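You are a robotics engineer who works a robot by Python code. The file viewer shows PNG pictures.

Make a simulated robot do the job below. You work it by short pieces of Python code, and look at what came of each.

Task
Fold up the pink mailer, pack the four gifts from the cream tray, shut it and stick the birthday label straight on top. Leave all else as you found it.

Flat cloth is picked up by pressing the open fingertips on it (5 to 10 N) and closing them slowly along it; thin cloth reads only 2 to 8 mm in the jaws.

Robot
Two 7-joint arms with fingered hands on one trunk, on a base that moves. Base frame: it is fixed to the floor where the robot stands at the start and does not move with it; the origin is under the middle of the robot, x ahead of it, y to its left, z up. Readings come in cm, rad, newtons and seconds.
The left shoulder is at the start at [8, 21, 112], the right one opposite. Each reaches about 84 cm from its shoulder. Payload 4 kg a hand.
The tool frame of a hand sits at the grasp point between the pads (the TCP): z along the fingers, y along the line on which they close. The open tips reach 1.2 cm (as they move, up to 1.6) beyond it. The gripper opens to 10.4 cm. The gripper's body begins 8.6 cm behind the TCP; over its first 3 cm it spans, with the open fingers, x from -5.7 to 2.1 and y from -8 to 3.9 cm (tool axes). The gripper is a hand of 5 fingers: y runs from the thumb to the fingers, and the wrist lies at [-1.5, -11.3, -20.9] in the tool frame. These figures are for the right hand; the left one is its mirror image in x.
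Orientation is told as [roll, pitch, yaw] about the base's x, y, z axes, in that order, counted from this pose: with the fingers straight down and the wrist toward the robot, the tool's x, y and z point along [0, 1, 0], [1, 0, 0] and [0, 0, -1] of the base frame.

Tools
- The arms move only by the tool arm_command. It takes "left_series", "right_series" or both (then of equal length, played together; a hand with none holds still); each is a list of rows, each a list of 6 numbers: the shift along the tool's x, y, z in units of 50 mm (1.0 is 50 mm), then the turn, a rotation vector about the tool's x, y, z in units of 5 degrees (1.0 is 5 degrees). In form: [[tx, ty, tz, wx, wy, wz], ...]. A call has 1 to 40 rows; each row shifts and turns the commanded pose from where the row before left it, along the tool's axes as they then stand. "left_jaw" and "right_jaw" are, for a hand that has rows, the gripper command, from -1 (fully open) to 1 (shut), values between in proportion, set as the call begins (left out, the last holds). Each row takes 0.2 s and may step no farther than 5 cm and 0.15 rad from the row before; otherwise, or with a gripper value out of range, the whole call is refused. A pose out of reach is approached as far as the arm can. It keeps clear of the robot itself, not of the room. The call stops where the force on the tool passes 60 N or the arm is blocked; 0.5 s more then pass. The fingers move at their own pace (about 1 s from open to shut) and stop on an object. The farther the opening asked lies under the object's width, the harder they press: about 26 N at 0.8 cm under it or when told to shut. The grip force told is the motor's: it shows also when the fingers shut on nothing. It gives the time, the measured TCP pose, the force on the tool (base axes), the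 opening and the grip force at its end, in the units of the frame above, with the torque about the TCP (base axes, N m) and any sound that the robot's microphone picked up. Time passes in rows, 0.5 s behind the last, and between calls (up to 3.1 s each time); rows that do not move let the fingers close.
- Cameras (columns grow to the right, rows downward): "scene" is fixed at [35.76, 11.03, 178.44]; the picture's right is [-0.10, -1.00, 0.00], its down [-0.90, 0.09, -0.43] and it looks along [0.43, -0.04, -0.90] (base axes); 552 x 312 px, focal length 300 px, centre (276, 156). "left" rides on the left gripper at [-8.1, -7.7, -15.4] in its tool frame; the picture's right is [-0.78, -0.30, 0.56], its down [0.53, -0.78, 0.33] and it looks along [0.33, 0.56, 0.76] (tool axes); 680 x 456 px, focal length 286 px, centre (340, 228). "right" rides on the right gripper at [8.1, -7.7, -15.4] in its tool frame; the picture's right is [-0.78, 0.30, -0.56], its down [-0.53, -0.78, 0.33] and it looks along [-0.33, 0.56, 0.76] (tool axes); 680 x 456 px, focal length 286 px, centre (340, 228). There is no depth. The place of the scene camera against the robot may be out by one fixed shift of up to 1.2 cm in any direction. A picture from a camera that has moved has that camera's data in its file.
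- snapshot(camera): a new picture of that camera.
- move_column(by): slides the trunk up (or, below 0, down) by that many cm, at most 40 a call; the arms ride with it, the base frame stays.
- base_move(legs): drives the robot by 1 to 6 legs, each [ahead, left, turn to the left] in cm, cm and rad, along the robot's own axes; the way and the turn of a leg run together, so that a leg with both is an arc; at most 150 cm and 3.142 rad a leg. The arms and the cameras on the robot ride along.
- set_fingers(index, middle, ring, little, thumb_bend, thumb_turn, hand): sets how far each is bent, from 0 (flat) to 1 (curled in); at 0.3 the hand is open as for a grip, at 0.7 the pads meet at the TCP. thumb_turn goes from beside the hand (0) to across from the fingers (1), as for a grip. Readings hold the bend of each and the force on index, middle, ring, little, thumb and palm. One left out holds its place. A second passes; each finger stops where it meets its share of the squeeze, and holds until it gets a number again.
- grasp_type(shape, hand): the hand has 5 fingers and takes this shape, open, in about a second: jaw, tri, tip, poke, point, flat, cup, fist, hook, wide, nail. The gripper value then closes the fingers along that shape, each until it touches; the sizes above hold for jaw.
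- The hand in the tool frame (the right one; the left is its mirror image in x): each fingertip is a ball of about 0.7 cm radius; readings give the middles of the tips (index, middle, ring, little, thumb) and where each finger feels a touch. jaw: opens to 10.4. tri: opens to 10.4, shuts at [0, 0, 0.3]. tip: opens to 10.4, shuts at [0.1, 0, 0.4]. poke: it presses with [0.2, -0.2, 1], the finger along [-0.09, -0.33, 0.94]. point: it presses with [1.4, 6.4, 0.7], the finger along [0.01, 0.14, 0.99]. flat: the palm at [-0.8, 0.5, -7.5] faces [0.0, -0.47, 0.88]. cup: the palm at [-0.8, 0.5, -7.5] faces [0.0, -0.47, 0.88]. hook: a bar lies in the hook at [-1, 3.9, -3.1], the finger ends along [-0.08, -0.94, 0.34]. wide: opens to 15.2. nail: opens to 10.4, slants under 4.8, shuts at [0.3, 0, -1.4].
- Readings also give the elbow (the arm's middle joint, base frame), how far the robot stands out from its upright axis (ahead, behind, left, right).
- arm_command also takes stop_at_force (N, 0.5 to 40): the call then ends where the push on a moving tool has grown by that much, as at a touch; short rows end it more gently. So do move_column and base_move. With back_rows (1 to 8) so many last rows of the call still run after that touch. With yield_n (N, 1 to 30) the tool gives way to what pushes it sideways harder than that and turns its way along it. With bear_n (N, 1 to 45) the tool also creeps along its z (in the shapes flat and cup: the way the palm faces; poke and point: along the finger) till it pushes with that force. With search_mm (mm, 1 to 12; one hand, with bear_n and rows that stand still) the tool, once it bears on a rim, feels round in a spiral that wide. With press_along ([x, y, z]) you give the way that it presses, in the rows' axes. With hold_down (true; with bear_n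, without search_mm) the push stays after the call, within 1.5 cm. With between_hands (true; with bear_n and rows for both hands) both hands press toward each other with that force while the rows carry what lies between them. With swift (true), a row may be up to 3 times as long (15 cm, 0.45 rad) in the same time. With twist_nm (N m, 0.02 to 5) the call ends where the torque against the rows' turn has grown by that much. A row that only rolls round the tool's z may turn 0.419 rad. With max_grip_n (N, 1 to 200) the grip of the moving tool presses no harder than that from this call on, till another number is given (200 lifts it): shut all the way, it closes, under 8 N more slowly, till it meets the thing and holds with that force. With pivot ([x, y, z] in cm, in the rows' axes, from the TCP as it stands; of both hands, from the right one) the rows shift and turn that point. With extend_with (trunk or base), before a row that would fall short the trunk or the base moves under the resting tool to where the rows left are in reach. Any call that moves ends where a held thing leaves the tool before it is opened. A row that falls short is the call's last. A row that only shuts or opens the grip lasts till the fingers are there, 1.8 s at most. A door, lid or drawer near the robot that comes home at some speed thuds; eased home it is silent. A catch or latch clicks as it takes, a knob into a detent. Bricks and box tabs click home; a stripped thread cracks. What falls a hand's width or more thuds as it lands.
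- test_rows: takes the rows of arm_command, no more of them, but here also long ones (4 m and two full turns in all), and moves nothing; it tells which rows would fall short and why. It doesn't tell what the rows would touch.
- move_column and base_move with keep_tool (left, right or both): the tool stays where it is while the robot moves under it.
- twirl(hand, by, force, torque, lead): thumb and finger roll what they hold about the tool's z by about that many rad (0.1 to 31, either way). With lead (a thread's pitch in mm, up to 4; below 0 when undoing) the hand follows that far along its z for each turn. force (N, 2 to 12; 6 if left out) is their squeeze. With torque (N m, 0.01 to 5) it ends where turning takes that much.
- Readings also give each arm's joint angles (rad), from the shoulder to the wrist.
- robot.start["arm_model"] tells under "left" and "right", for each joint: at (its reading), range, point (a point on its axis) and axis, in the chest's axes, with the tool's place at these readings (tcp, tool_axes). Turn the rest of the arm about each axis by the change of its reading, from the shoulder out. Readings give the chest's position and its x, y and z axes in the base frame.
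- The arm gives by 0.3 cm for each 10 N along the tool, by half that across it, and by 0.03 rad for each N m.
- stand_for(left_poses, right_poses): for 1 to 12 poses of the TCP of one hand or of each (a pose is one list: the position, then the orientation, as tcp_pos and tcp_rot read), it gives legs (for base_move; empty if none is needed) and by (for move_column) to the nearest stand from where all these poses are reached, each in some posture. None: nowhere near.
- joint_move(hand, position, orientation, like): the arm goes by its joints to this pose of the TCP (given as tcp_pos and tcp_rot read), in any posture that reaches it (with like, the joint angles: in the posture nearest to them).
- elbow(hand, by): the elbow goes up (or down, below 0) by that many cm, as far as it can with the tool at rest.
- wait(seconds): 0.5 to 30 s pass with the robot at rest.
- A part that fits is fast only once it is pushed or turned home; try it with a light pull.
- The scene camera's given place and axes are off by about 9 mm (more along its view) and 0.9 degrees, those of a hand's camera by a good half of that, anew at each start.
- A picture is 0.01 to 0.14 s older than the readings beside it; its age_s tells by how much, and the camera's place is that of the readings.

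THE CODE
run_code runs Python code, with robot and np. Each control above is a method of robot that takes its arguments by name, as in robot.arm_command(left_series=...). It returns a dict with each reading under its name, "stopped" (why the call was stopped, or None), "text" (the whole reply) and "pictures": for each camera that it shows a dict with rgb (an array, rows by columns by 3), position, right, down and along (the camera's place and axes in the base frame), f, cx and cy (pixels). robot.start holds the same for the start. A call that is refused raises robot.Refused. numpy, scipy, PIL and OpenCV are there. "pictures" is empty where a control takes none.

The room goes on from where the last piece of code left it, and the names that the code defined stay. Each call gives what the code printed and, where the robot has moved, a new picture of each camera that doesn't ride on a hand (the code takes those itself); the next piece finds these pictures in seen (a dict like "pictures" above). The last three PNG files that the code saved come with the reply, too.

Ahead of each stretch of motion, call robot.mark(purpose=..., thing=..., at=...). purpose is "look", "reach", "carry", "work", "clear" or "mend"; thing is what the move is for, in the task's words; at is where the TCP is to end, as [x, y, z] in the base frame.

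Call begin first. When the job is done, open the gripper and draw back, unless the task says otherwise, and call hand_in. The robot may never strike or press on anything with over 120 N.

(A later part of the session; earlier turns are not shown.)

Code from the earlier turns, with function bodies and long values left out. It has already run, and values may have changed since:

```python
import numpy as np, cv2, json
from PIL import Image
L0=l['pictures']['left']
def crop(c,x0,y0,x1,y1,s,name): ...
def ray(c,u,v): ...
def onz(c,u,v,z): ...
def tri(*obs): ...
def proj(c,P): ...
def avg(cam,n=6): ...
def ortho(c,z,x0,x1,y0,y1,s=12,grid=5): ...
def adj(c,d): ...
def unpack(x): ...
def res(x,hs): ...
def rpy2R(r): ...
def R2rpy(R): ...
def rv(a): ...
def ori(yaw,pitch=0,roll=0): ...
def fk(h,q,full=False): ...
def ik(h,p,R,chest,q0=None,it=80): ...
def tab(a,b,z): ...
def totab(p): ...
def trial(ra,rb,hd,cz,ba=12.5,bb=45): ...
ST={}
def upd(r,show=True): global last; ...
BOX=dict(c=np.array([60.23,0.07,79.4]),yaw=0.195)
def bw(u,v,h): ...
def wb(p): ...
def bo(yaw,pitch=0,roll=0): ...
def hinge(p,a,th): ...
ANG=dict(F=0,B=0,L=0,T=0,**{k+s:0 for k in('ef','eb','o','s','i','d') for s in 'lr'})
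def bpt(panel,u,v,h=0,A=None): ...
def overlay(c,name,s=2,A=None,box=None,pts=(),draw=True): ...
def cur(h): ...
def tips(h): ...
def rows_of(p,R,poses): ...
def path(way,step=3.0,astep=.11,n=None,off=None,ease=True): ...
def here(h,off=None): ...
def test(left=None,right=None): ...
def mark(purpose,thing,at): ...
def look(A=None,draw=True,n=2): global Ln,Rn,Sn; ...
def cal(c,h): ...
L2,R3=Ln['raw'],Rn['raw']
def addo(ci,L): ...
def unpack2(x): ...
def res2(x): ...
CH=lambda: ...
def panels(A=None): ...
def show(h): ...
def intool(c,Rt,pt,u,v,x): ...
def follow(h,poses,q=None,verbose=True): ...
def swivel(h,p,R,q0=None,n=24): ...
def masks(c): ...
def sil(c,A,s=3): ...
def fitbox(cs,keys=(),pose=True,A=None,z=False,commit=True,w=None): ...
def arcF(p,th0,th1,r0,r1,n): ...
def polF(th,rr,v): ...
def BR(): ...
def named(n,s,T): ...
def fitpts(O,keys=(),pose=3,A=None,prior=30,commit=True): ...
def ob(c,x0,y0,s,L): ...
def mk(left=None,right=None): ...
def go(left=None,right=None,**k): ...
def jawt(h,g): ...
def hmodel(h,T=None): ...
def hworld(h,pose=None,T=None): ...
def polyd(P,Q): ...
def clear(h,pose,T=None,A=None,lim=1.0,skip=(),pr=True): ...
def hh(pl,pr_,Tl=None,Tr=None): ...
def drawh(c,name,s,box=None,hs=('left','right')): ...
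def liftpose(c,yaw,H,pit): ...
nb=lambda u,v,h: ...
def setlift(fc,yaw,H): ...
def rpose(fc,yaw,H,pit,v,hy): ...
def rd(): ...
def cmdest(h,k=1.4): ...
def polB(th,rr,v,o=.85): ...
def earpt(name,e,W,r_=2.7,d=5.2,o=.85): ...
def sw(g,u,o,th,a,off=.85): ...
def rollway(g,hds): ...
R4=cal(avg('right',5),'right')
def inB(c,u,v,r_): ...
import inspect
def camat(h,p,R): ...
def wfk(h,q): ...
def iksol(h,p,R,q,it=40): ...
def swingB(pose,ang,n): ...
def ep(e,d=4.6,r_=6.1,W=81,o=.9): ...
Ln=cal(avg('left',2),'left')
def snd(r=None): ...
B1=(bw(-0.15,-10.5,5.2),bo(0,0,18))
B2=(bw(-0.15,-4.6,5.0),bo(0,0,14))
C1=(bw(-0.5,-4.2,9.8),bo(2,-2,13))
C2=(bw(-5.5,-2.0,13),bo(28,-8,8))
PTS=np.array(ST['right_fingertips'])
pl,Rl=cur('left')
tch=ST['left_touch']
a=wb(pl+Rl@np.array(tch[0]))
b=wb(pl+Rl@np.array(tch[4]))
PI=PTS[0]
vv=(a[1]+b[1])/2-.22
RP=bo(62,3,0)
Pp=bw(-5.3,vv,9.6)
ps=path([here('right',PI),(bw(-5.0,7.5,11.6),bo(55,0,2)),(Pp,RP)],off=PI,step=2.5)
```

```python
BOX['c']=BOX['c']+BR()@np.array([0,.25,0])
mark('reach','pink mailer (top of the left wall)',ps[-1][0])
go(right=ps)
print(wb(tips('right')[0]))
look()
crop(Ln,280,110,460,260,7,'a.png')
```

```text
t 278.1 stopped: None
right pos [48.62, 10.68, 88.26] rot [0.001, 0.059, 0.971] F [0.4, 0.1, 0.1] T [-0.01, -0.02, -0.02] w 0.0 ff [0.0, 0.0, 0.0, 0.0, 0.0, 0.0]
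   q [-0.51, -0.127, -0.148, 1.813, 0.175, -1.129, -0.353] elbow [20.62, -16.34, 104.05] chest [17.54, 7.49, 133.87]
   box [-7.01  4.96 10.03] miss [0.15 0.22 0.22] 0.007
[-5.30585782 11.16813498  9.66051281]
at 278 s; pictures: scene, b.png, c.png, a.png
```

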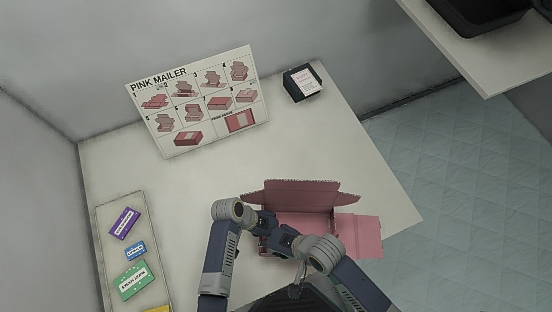

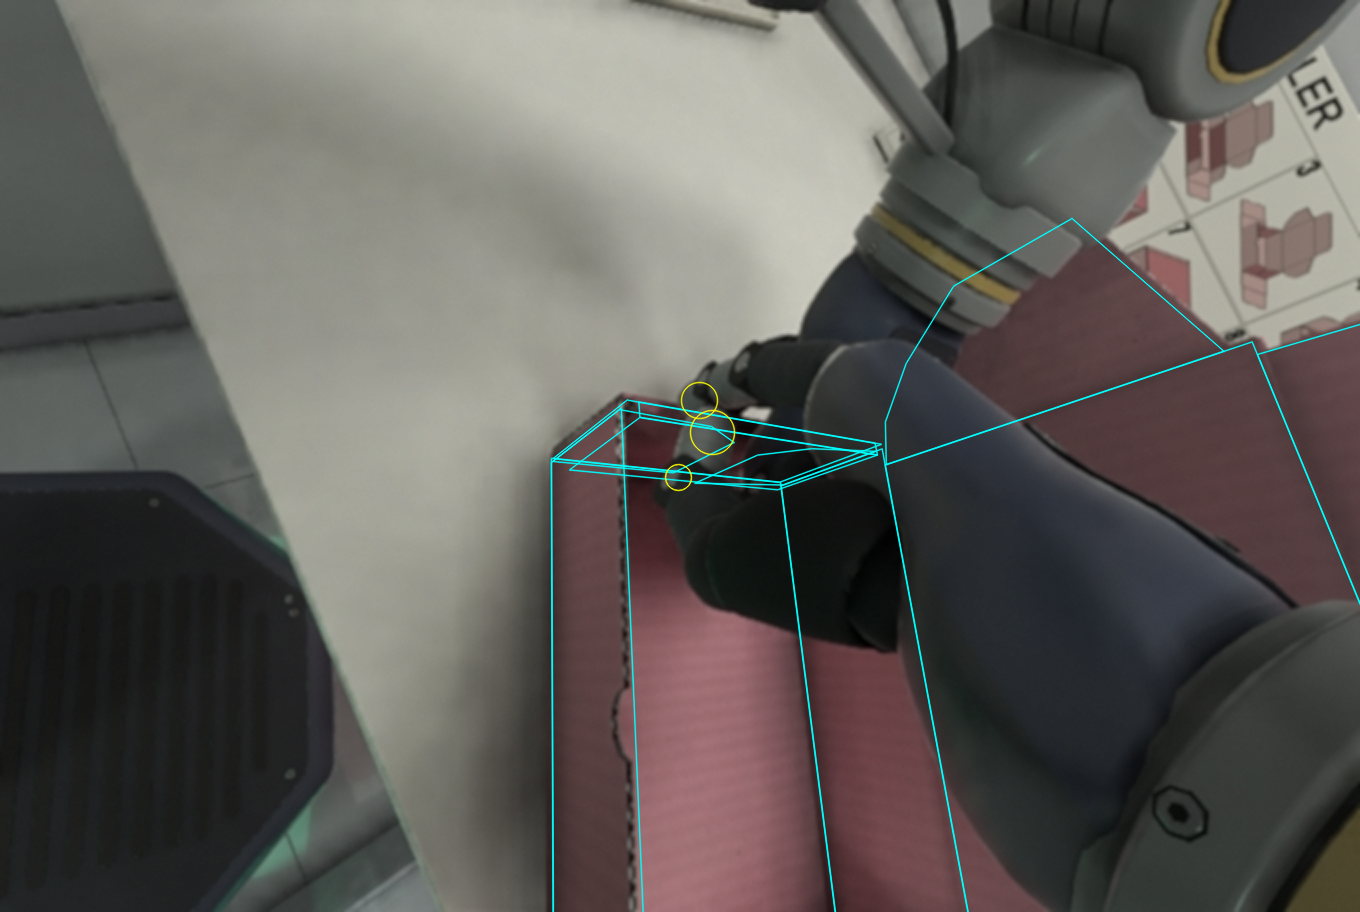

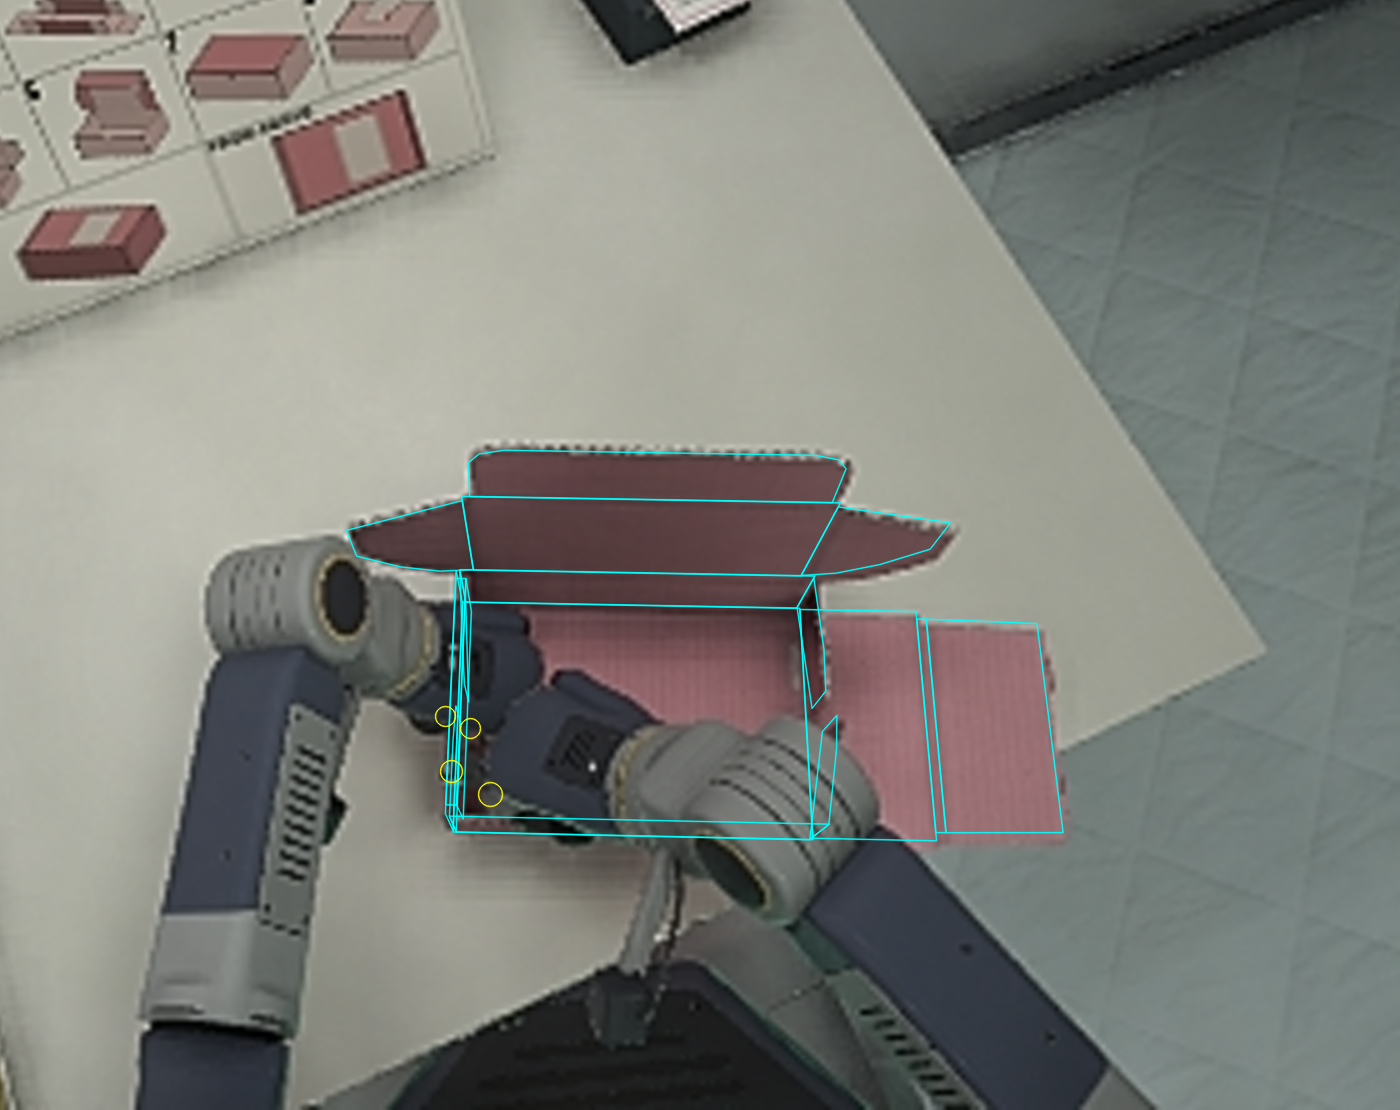

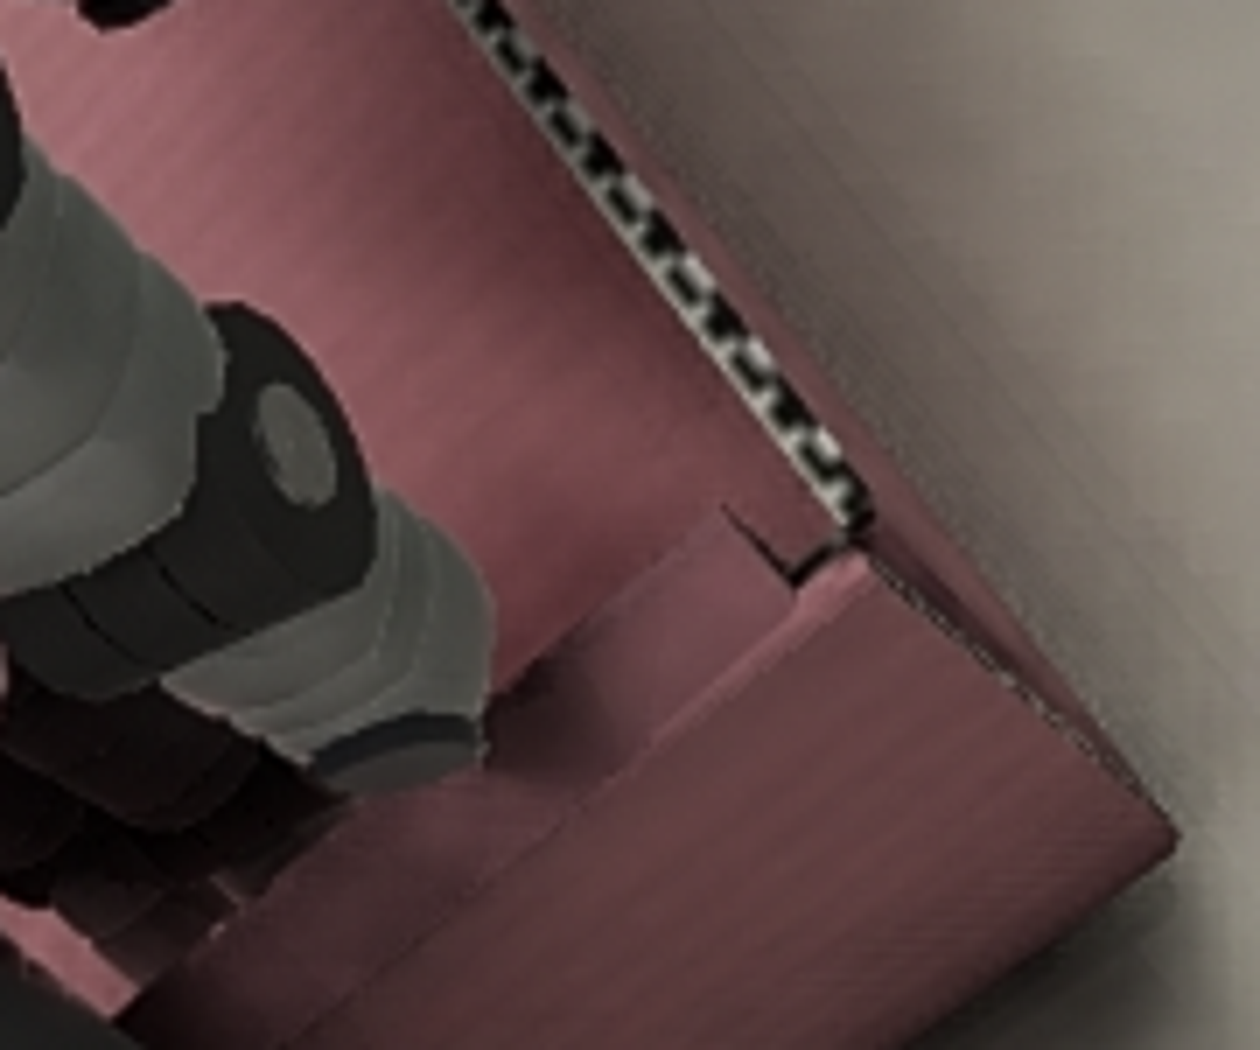

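```python
p,R=cur('right')
mark('work','pink mailer (press the left wall down into its slots)',p-[0,0,1])
go(right=path([(p,R),(p+BR()@np.array([0,-.08,-1.4]),R)],n=4,ease=False),stop_at_force=4); snd(); print(wb(tips('right')[0]).round(2))
p,R=cur('right')
go(right=[(p,R)]*8,bear_n=24,press_along=[float(x) for x in R.T@np.array([0,0,-1.])]); snd(); print(wb(tips('right')[0]).round(2),ST['right_mean force']); show('left')
print([k for k in last if not k.startswith(('left','right'))])
look(); crop(Ln,280,110,460,260,7,'a.png')
```

```text
t 279.6 stopped: stopped in row 4 (right hand): the force on the tool changed by as much as was asked; the commanded pose now lies on the row's line, as far along as the tool got
right pos [48.44, 10.39, 87.38] rot [0.0, 0.051, 0.97] F [-0.6, 0.7, 0.8] T [0.02, -0.04, -0.01] w 0.0 ff [0.5, 0.0, 0.0, 0.0, 0.0, 0.0]
   q [-0.504, -0.145, -0.143, 1.794, 0.185, -1.087, -0.368] elbow [20.13, -17.17, 104.46] chest [17.52, 7.46, 133.86]
   touch [[1.48, 6.43, 0.62], None, None, None, None]
   box [-7.16  4.65  9.15] miss [-0.17 -0.21  0.52] 0.008
  SOUND: []
[-5.53 10.74  8.85]
t 281.7 stopped: None
right pos [48.51, 10.76, 86.65] rot [0.007, -0.013, 0.977] F [-4.3, -1.7, 24.2] T [1.52, -0.6, 0.25] w 0.0 ff [26.9, 0.1, 0.0, 0.0, 0.0, 0.1]
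   q [-0.497, -0.173, -0.131, 1.766, 0.241, -0.986, -0.428] elbow [19.34, -17.08, 104.7] chest [17.3, 7.53, 133.82]
   touch [[1.36, 7.0, 0.31], None, None, None, None]
   box [-7.13  5.03  8.42] miss [ 0.07  0.37 -0.73] 0.065
  SOUND: []
[-5.44 11.58  8.64] [-3.71, -3.37, 16.87]
left pos [55.42, 16.09, 80.27] rot [0.039, 0.147, -1.759] F [0.2, 1.0, 14.2] T [-0.11, 0.09, 0.19] w 0.91 ff [22.6, 0.5, 0.2, 0.0, 23.6, 0.1]
   q [0.023, 0.155, -0.19, 1.309, 0.534, -1.457, -1.67] elbow [27.99, 28.77, 104.04] chest [17.3, 7.53, 133.82]
   touch [[-0.68, 0.04, 0.17], [1.0, -0.01, 0.23], None, None, [0.12, -0.89, 0.2]]
['stopped', 'text', 'time_s', 'trunk travel left (down, up)', 'robot x, y, heading', 'stands out', 'chest position', 'chest axes', 'stops so far', 'pictures']
at 282 s; pictures: scene, b.png, c.png, a.png
```

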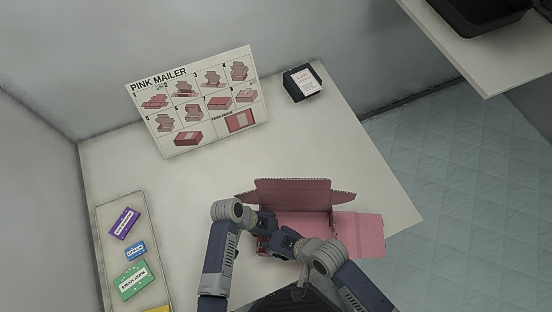

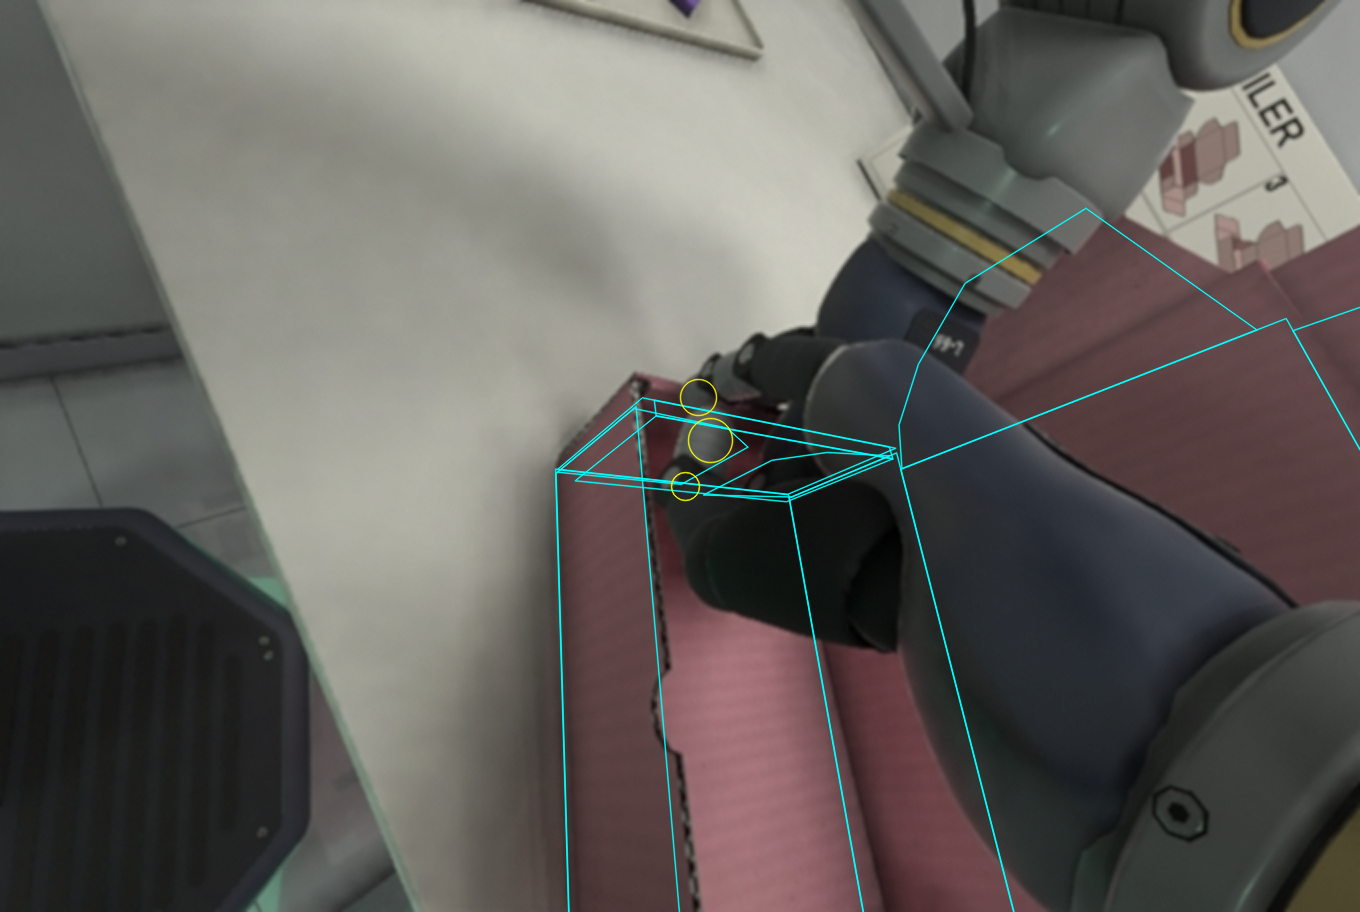

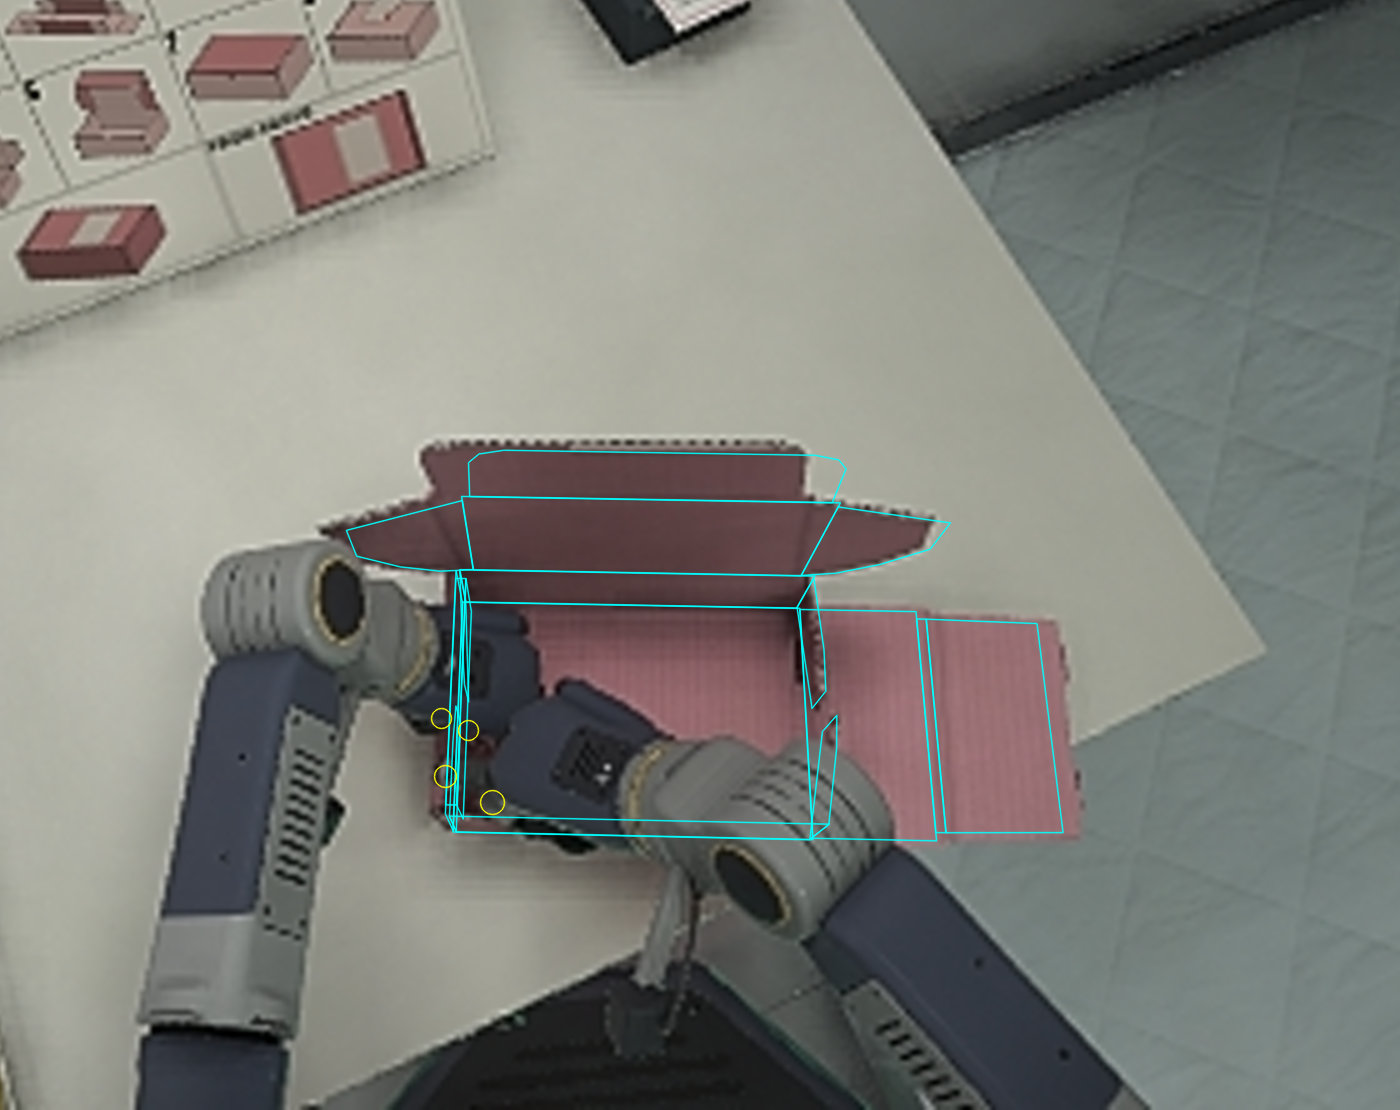

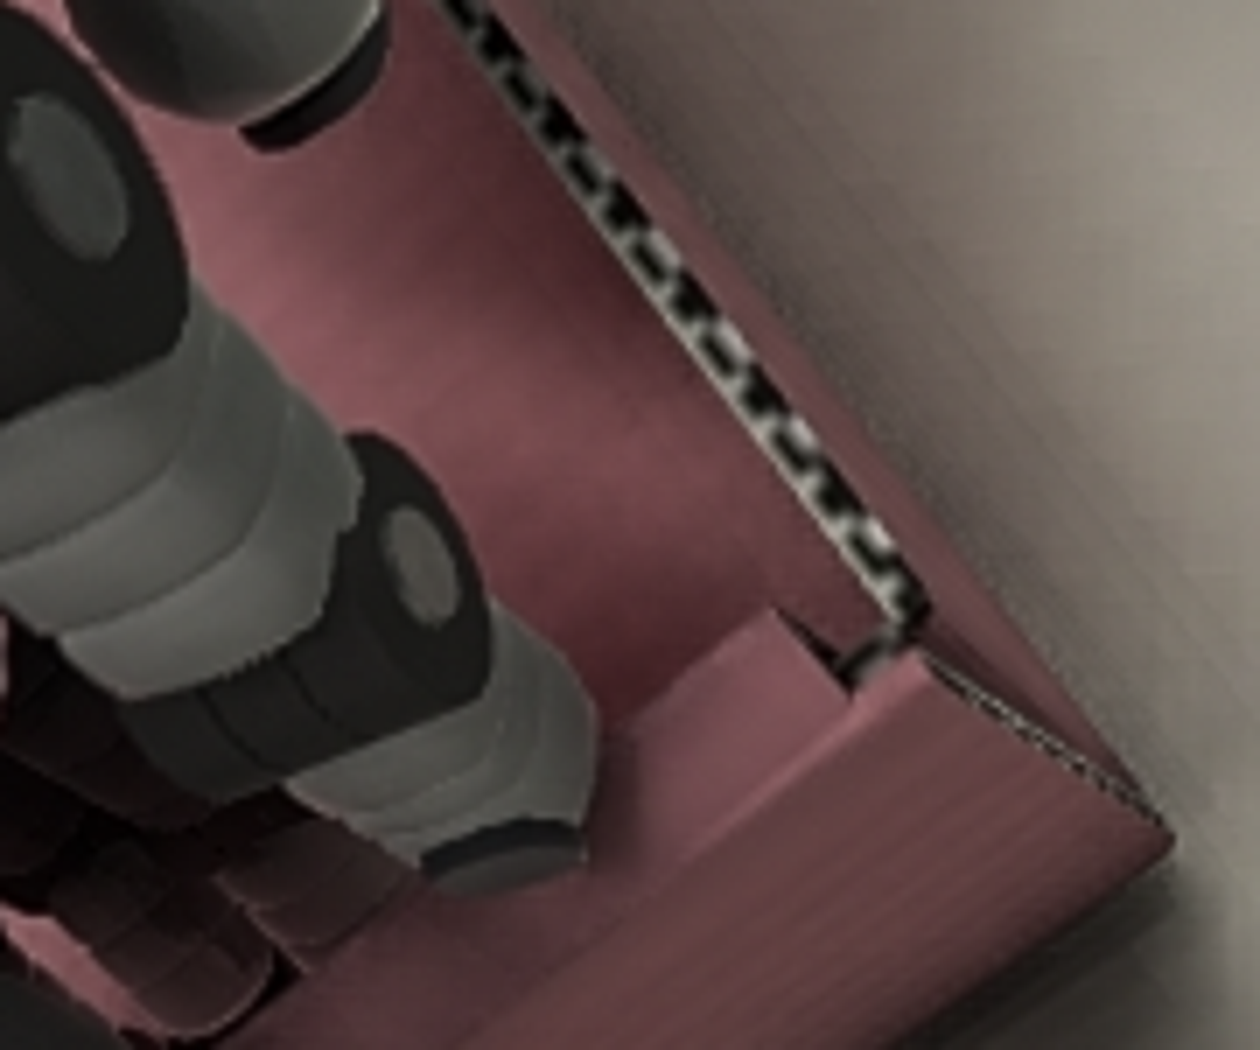

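```python
i0,R=here('right',PI)
way=[(i0,R),(bw(-5.3,10.6,10.2),bo(62,3,0)),(bw(-3.5,6.5,11.0),bo(52,3,2)),(bw(1.5,-0.5,10.5),bo(38,0,8))]
ps=path(way,off=PI,step=2.5)
c=camat('right',*ps[-1]); print(wb(c['position']).round(1),[proj(c,bw(*x)).round(0) for x in((3.9,10.9,0),(-3.9,10.9,0),(-7,11,8))])
for x in ps: print(clear('right',x,PTS,lim=.7,pr=False),hh(cur('left'),x,np.array(ST['left_fingertips']),PTS))
o=follow('right',ps); assert min(x[0] for x in o)>.15
mark('look','pink mailer (the left tabs)',ps[-1][0])
go(right=ps); snd(); show('left')
look(); R6=cal(avg('right',10),'right'); uv=proj(R6,bw(-3,10.9,2)).astype(int); print(uv)
crop((np.clip(R6['rgb'].astype(float)*2.5,0,255)).astype(np.uint8),uv[0]-70,uv[1]-60,uv[0]+70,uv[1]+60,9,'a.png')
```

```text
[-12.5  -5.6  26.6] [array([276., 153.]), array([208., 166.]), array([172., 110.])]
[] (np.float64(1.1), 'palm', 'if')
[] (np.float64(1.0), 'palm', 'if')
[] (np.float64(0.5), 'palm', 'itip')
[] (np.float64(0.8), 'palm', 'itip')
[] (np.float64(1.9), 'palm', 'itip')
[] (np.float64(3.4), 'mf', 'itip')
[] (np.float64(4.5), 'mf', 'itip')
[] (np.float64(5.6), 'rf', 'itip')
[] (np.float64(6.3), 'rf', 'itip')
right min margin 0.64 joint 4 at row 5; maxerr 0.0 end q [-0.31 -0.28  0.09  1.9   0.38 -1.05 -0.37] elbow [ 15. -16. 106.] elbow zmin 104 bmax 31
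t 284.0 stopped: None
right pos [51.65, -0.49, 87.58] rot [0.108, 0.053, 0.547] F [-0.2, 0.6, 0.3] T [0.01, 0.02, 0.02] w 0.0 ff [0.0, 0.0, 0.0, 0.0, 0.0, 0.0]
   q [-0.314, -0.274, 0.065, 1.887, 0.297, -1.077, -0.321] elbow [15.66, -16.55, 105.42] chest [17.54, 7.55, 133.81]
   box [-2.76 -5.8   9.35] miss [-0.01 -0.27 -0.83] 0.062
  SOUND: []
left pos [55.44, 15.94, 80.2] rot [0.034, 0.156, -1.767] F [-2.1, -2.7, 14.9] T [0.11, 0.01, 0.16] w 0.83 ff [21.6, 1.3, 0.8, 0.1, 21.4, 0.0]
   q [0.016, 0.155, -0.197, 1.311, 0.525, -1.457, -1.656] elbow [27.99, 28.77, 104.04] chest [17.54, 7.55, 133.81]
   touch [[-0.68, 0.1, 0.21], [1.01, -0.01, 0.1], [2.72, -0.13, 0.0], None, [0.07, -0.93, 0.18]]
[217 137]
at 284 s; pictures: scene, b.png, c.png, a.png
```

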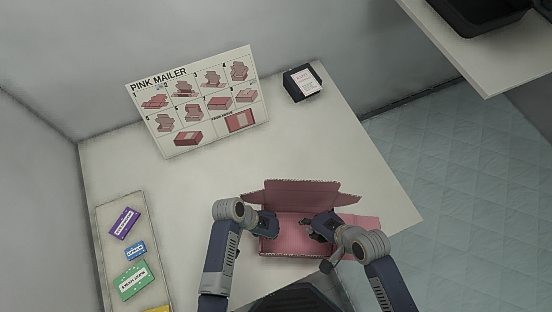

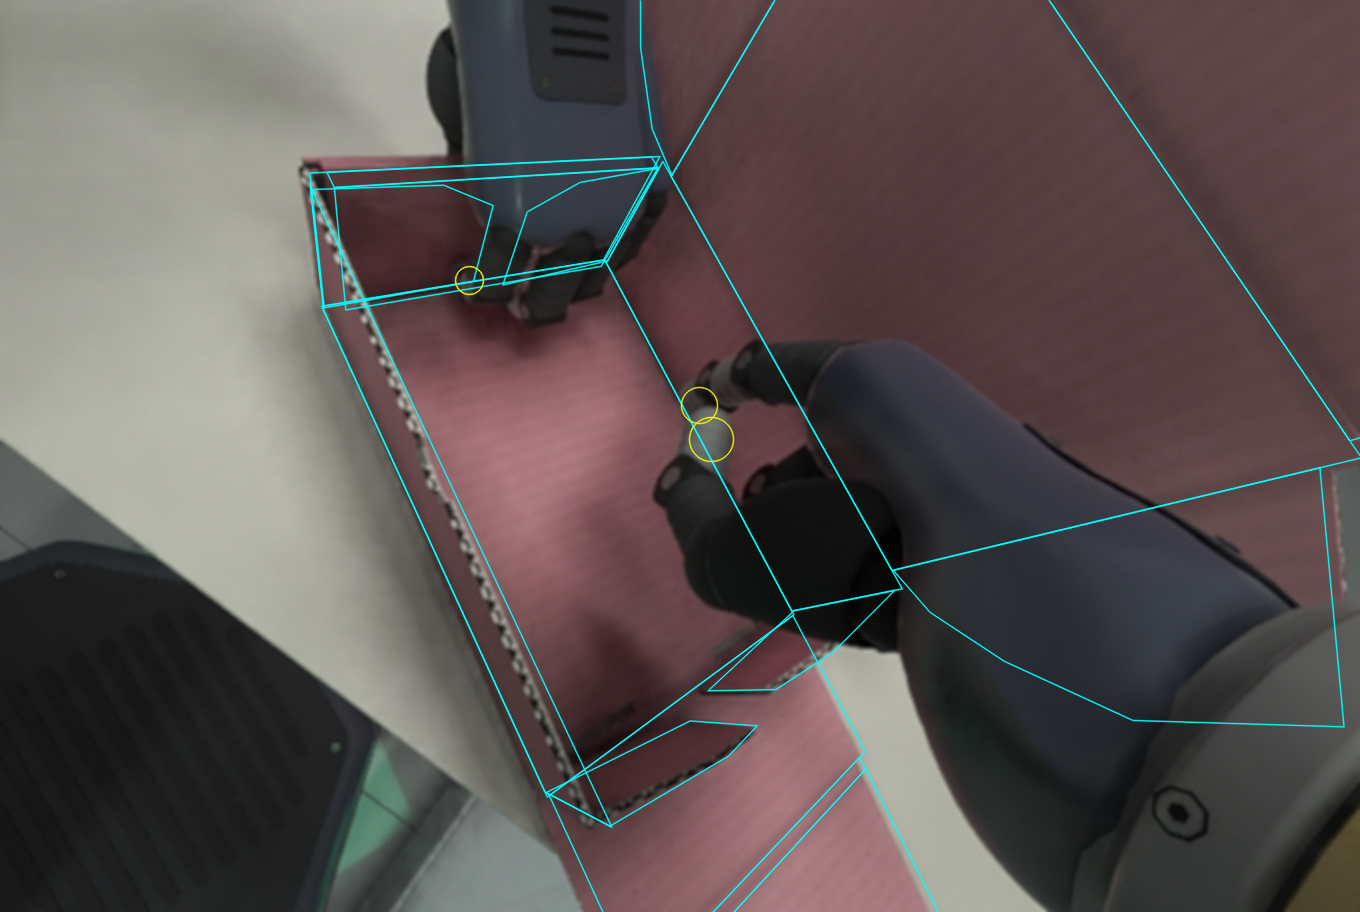

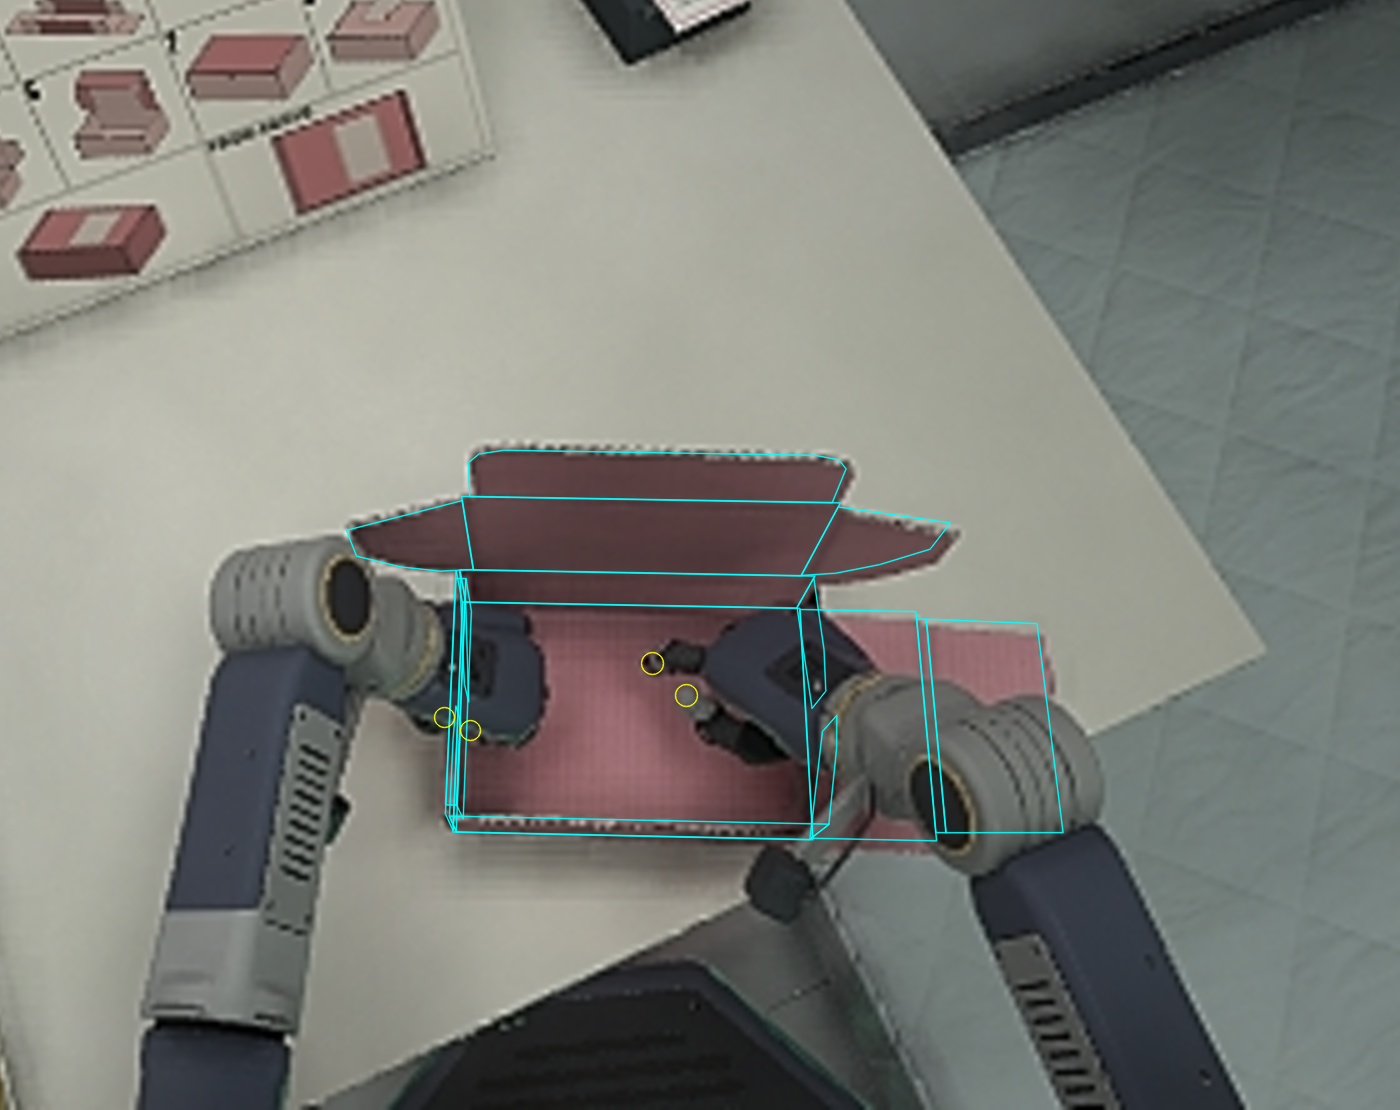

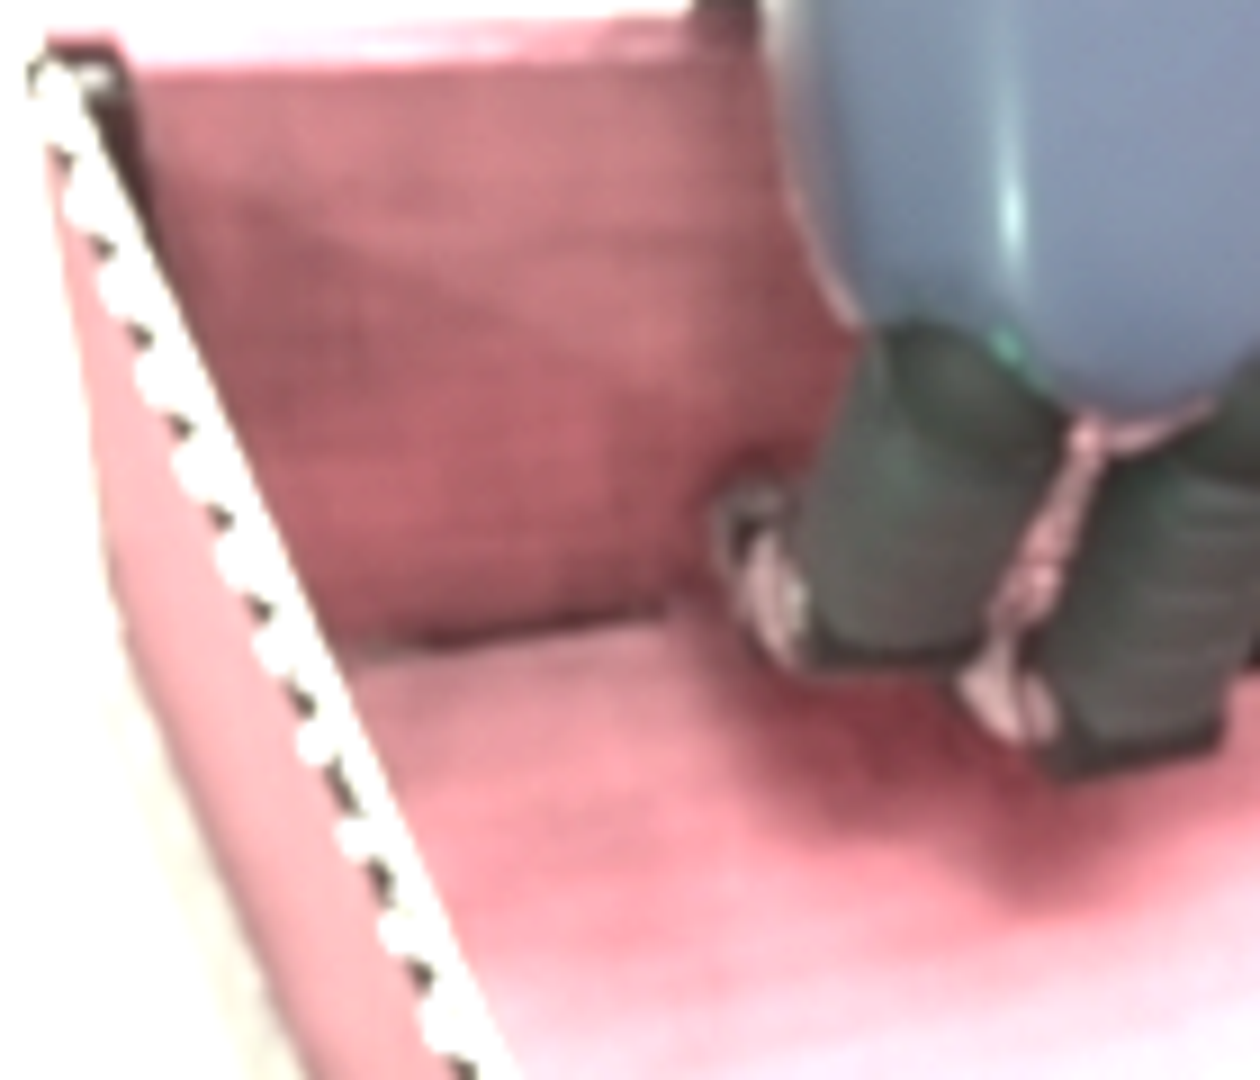

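```python
print(list(ST.keys())); print(ST['taken']); print(last['text'])
R12=cal(avg('right',20),'right')
im=R12['rgb'].astype(float)
from scipy.ndimage import gaussian_filter
g=im.mean(2); sh=g+1.5*(g-gaussian_filter(g,1.0))
x0,y0=uv[0]-50,uv[1]-15
c=sh[y0:y0+45,x0:x0+80]; c=np.clip((c-25)/(95-25),0,1)*255
Image.fromarray(c.astype(np.uint8)).resize((80*16,45*16),Image.LANCZOS).save('a.png')
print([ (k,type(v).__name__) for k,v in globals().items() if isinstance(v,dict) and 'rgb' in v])
```

```text
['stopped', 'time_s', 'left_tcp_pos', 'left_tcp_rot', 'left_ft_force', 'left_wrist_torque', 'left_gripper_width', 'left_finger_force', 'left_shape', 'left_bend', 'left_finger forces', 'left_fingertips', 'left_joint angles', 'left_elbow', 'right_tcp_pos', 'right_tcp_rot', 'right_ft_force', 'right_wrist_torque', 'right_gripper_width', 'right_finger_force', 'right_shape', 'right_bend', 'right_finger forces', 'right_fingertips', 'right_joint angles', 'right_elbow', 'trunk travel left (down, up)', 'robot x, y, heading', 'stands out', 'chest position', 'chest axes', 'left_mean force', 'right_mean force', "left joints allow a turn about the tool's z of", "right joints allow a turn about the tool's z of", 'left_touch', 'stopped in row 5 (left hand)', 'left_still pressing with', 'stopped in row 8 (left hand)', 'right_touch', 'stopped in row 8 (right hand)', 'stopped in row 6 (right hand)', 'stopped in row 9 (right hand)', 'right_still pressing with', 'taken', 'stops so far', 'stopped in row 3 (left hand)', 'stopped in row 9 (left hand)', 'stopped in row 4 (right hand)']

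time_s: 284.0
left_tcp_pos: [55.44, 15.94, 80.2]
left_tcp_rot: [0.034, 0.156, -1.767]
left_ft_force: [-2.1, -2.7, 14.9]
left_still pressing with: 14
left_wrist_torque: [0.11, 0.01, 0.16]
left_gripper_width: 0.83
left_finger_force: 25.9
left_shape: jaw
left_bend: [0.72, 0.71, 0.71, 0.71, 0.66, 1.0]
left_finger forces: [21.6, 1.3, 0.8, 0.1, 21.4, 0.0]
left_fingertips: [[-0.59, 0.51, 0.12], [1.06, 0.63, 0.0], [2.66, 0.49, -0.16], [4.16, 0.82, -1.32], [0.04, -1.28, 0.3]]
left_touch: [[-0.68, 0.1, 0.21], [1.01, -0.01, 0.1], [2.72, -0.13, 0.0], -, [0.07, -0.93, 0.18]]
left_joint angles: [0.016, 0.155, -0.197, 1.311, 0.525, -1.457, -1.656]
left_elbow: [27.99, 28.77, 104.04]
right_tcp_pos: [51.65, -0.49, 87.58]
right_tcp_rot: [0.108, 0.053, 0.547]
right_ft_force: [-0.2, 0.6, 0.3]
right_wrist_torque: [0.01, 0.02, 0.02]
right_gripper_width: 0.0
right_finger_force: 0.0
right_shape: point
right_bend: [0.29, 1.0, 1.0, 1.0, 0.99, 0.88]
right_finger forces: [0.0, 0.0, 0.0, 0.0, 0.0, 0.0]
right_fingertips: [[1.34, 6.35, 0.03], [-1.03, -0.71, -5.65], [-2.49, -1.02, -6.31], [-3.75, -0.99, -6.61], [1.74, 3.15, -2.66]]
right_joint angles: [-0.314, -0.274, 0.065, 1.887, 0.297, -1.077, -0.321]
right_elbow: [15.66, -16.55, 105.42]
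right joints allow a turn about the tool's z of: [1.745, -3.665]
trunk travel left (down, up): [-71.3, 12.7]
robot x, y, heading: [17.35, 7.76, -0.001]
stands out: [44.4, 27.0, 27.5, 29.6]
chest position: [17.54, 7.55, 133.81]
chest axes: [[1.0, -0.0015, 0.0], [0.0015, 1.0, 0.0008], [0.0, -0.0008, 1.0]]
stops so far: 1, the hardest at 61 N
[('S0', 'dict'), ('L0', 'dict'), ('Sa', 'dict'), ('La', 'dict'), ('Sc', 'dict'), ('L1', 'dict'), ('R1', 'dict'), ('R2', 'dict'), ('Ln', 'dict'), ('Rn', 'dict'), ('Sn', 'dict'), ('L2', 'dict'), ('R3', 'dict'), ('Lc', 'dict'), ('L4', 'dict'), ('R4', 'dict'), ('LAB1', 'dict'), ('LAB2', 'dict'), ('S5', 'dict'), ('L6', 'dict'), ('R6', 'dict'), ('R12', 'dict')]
at 284 s; pictures: a.png
```

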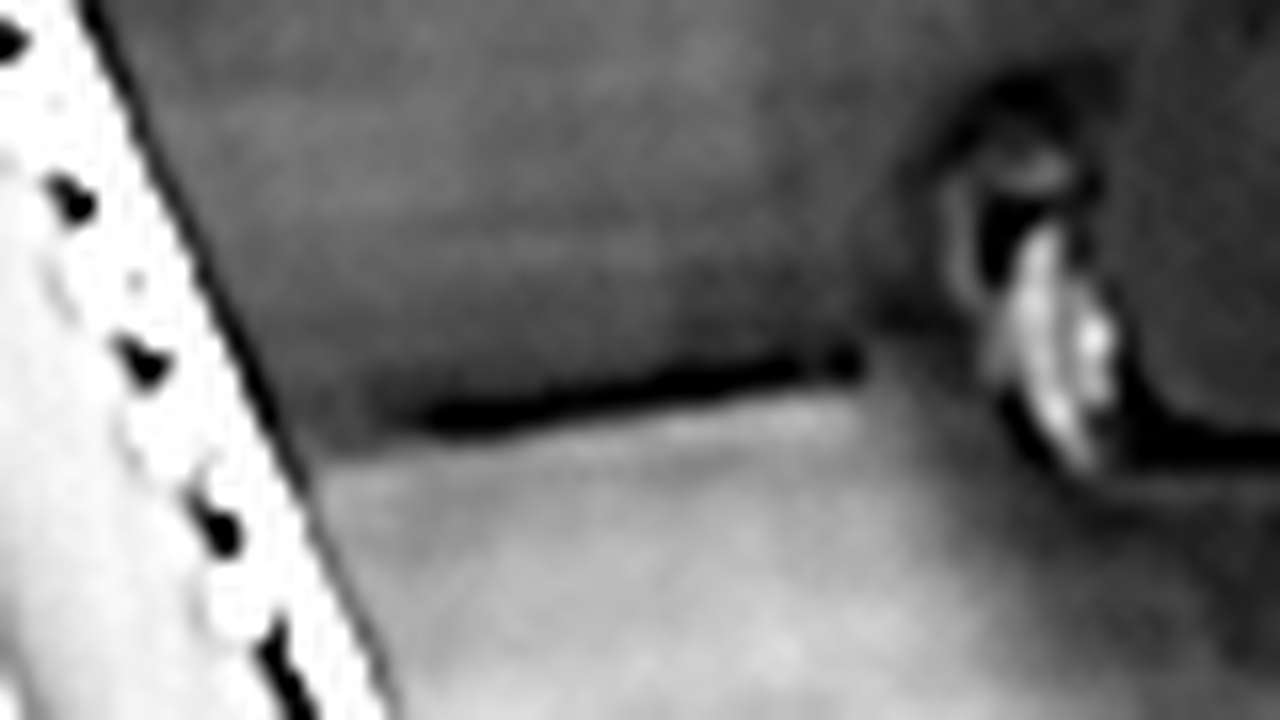

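```python
ks=['L0','La','L1','R1','R2','L2','R3','Lc','L4','R4','LAB1','L6']
sheet=Image.new('RGB',(4*453,3*304))
from PIL import ImageDraw
for i,k in enumerate(ks):
    t=Image.fromarray(globals()[k]['rgb']).resize((453,304)); ImageDraw.Draw(t).text((5,5),k,fill=(255,255,0)); sheet.paste(t,((i%4)*453,(i//4)*304))
sheet.save('a.png')
```

```text
at 284 s; pictures: a.png
```

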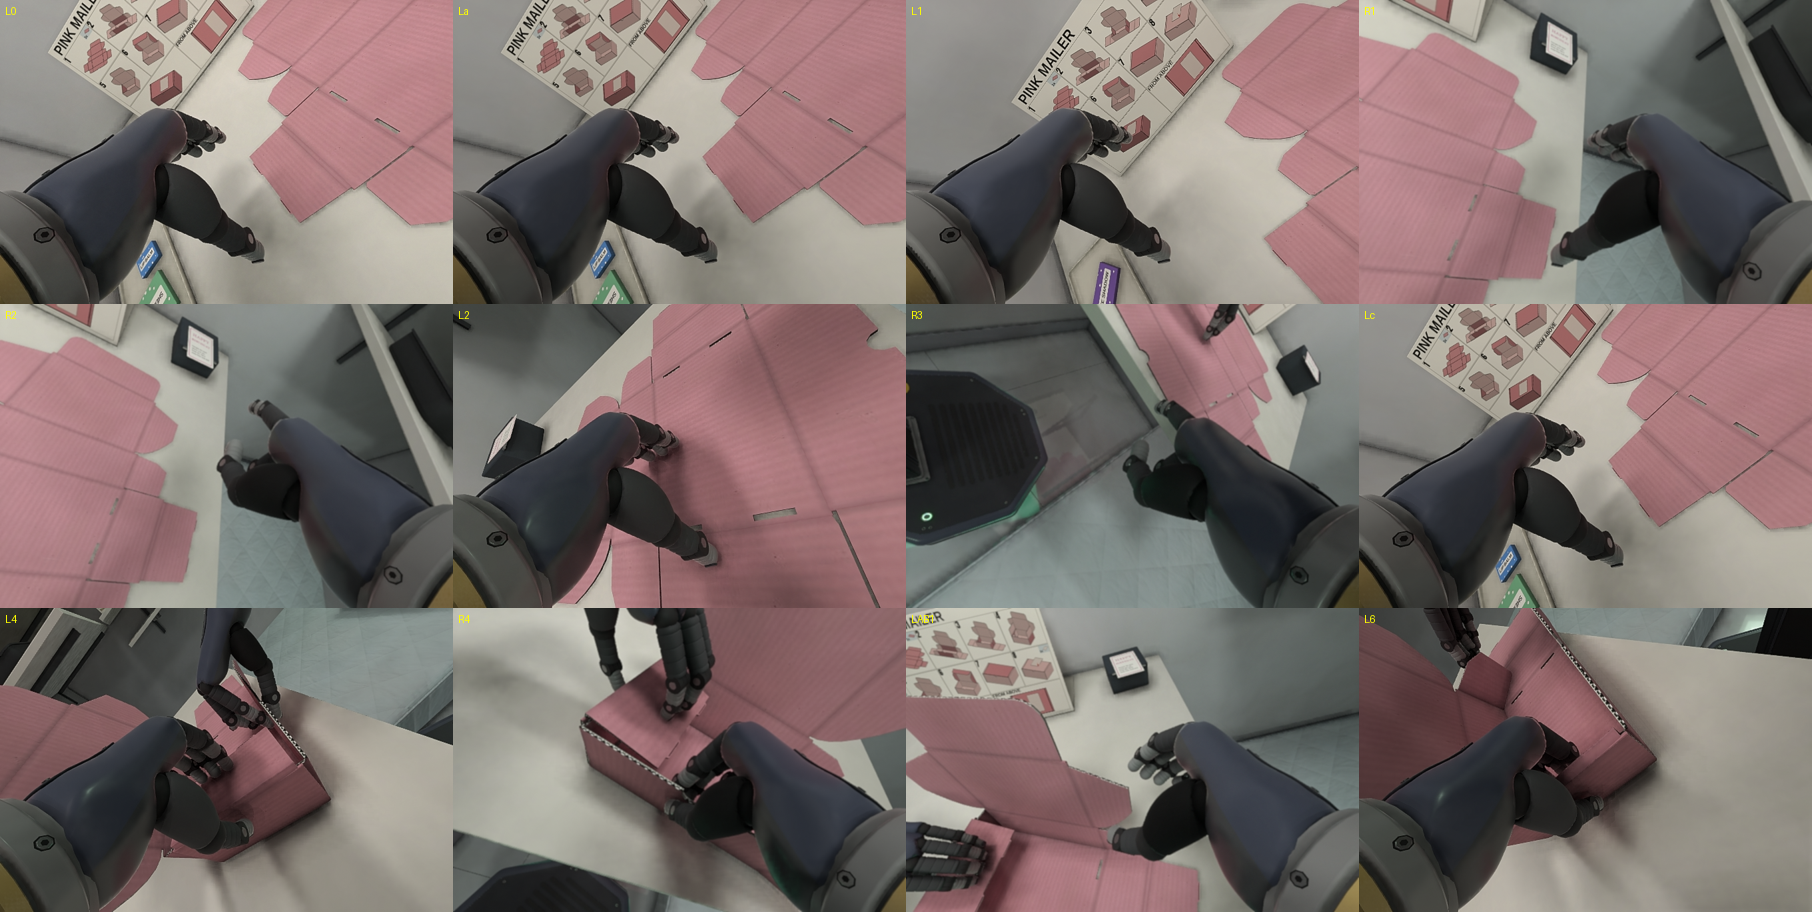

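```python
crop(L2,420,270,580,370,8,'a.png'); crop(L0,360,170,520,350,7,'b.png'); crop(R4,200,90,400,260,6,'c.png')
f=lambda u,v:onz(L2,420+u/8,270+v/8,78.3)
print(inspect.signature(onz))
```

```text
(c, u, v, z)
at 284 s; pictures: a.png, b.png, c.png
```

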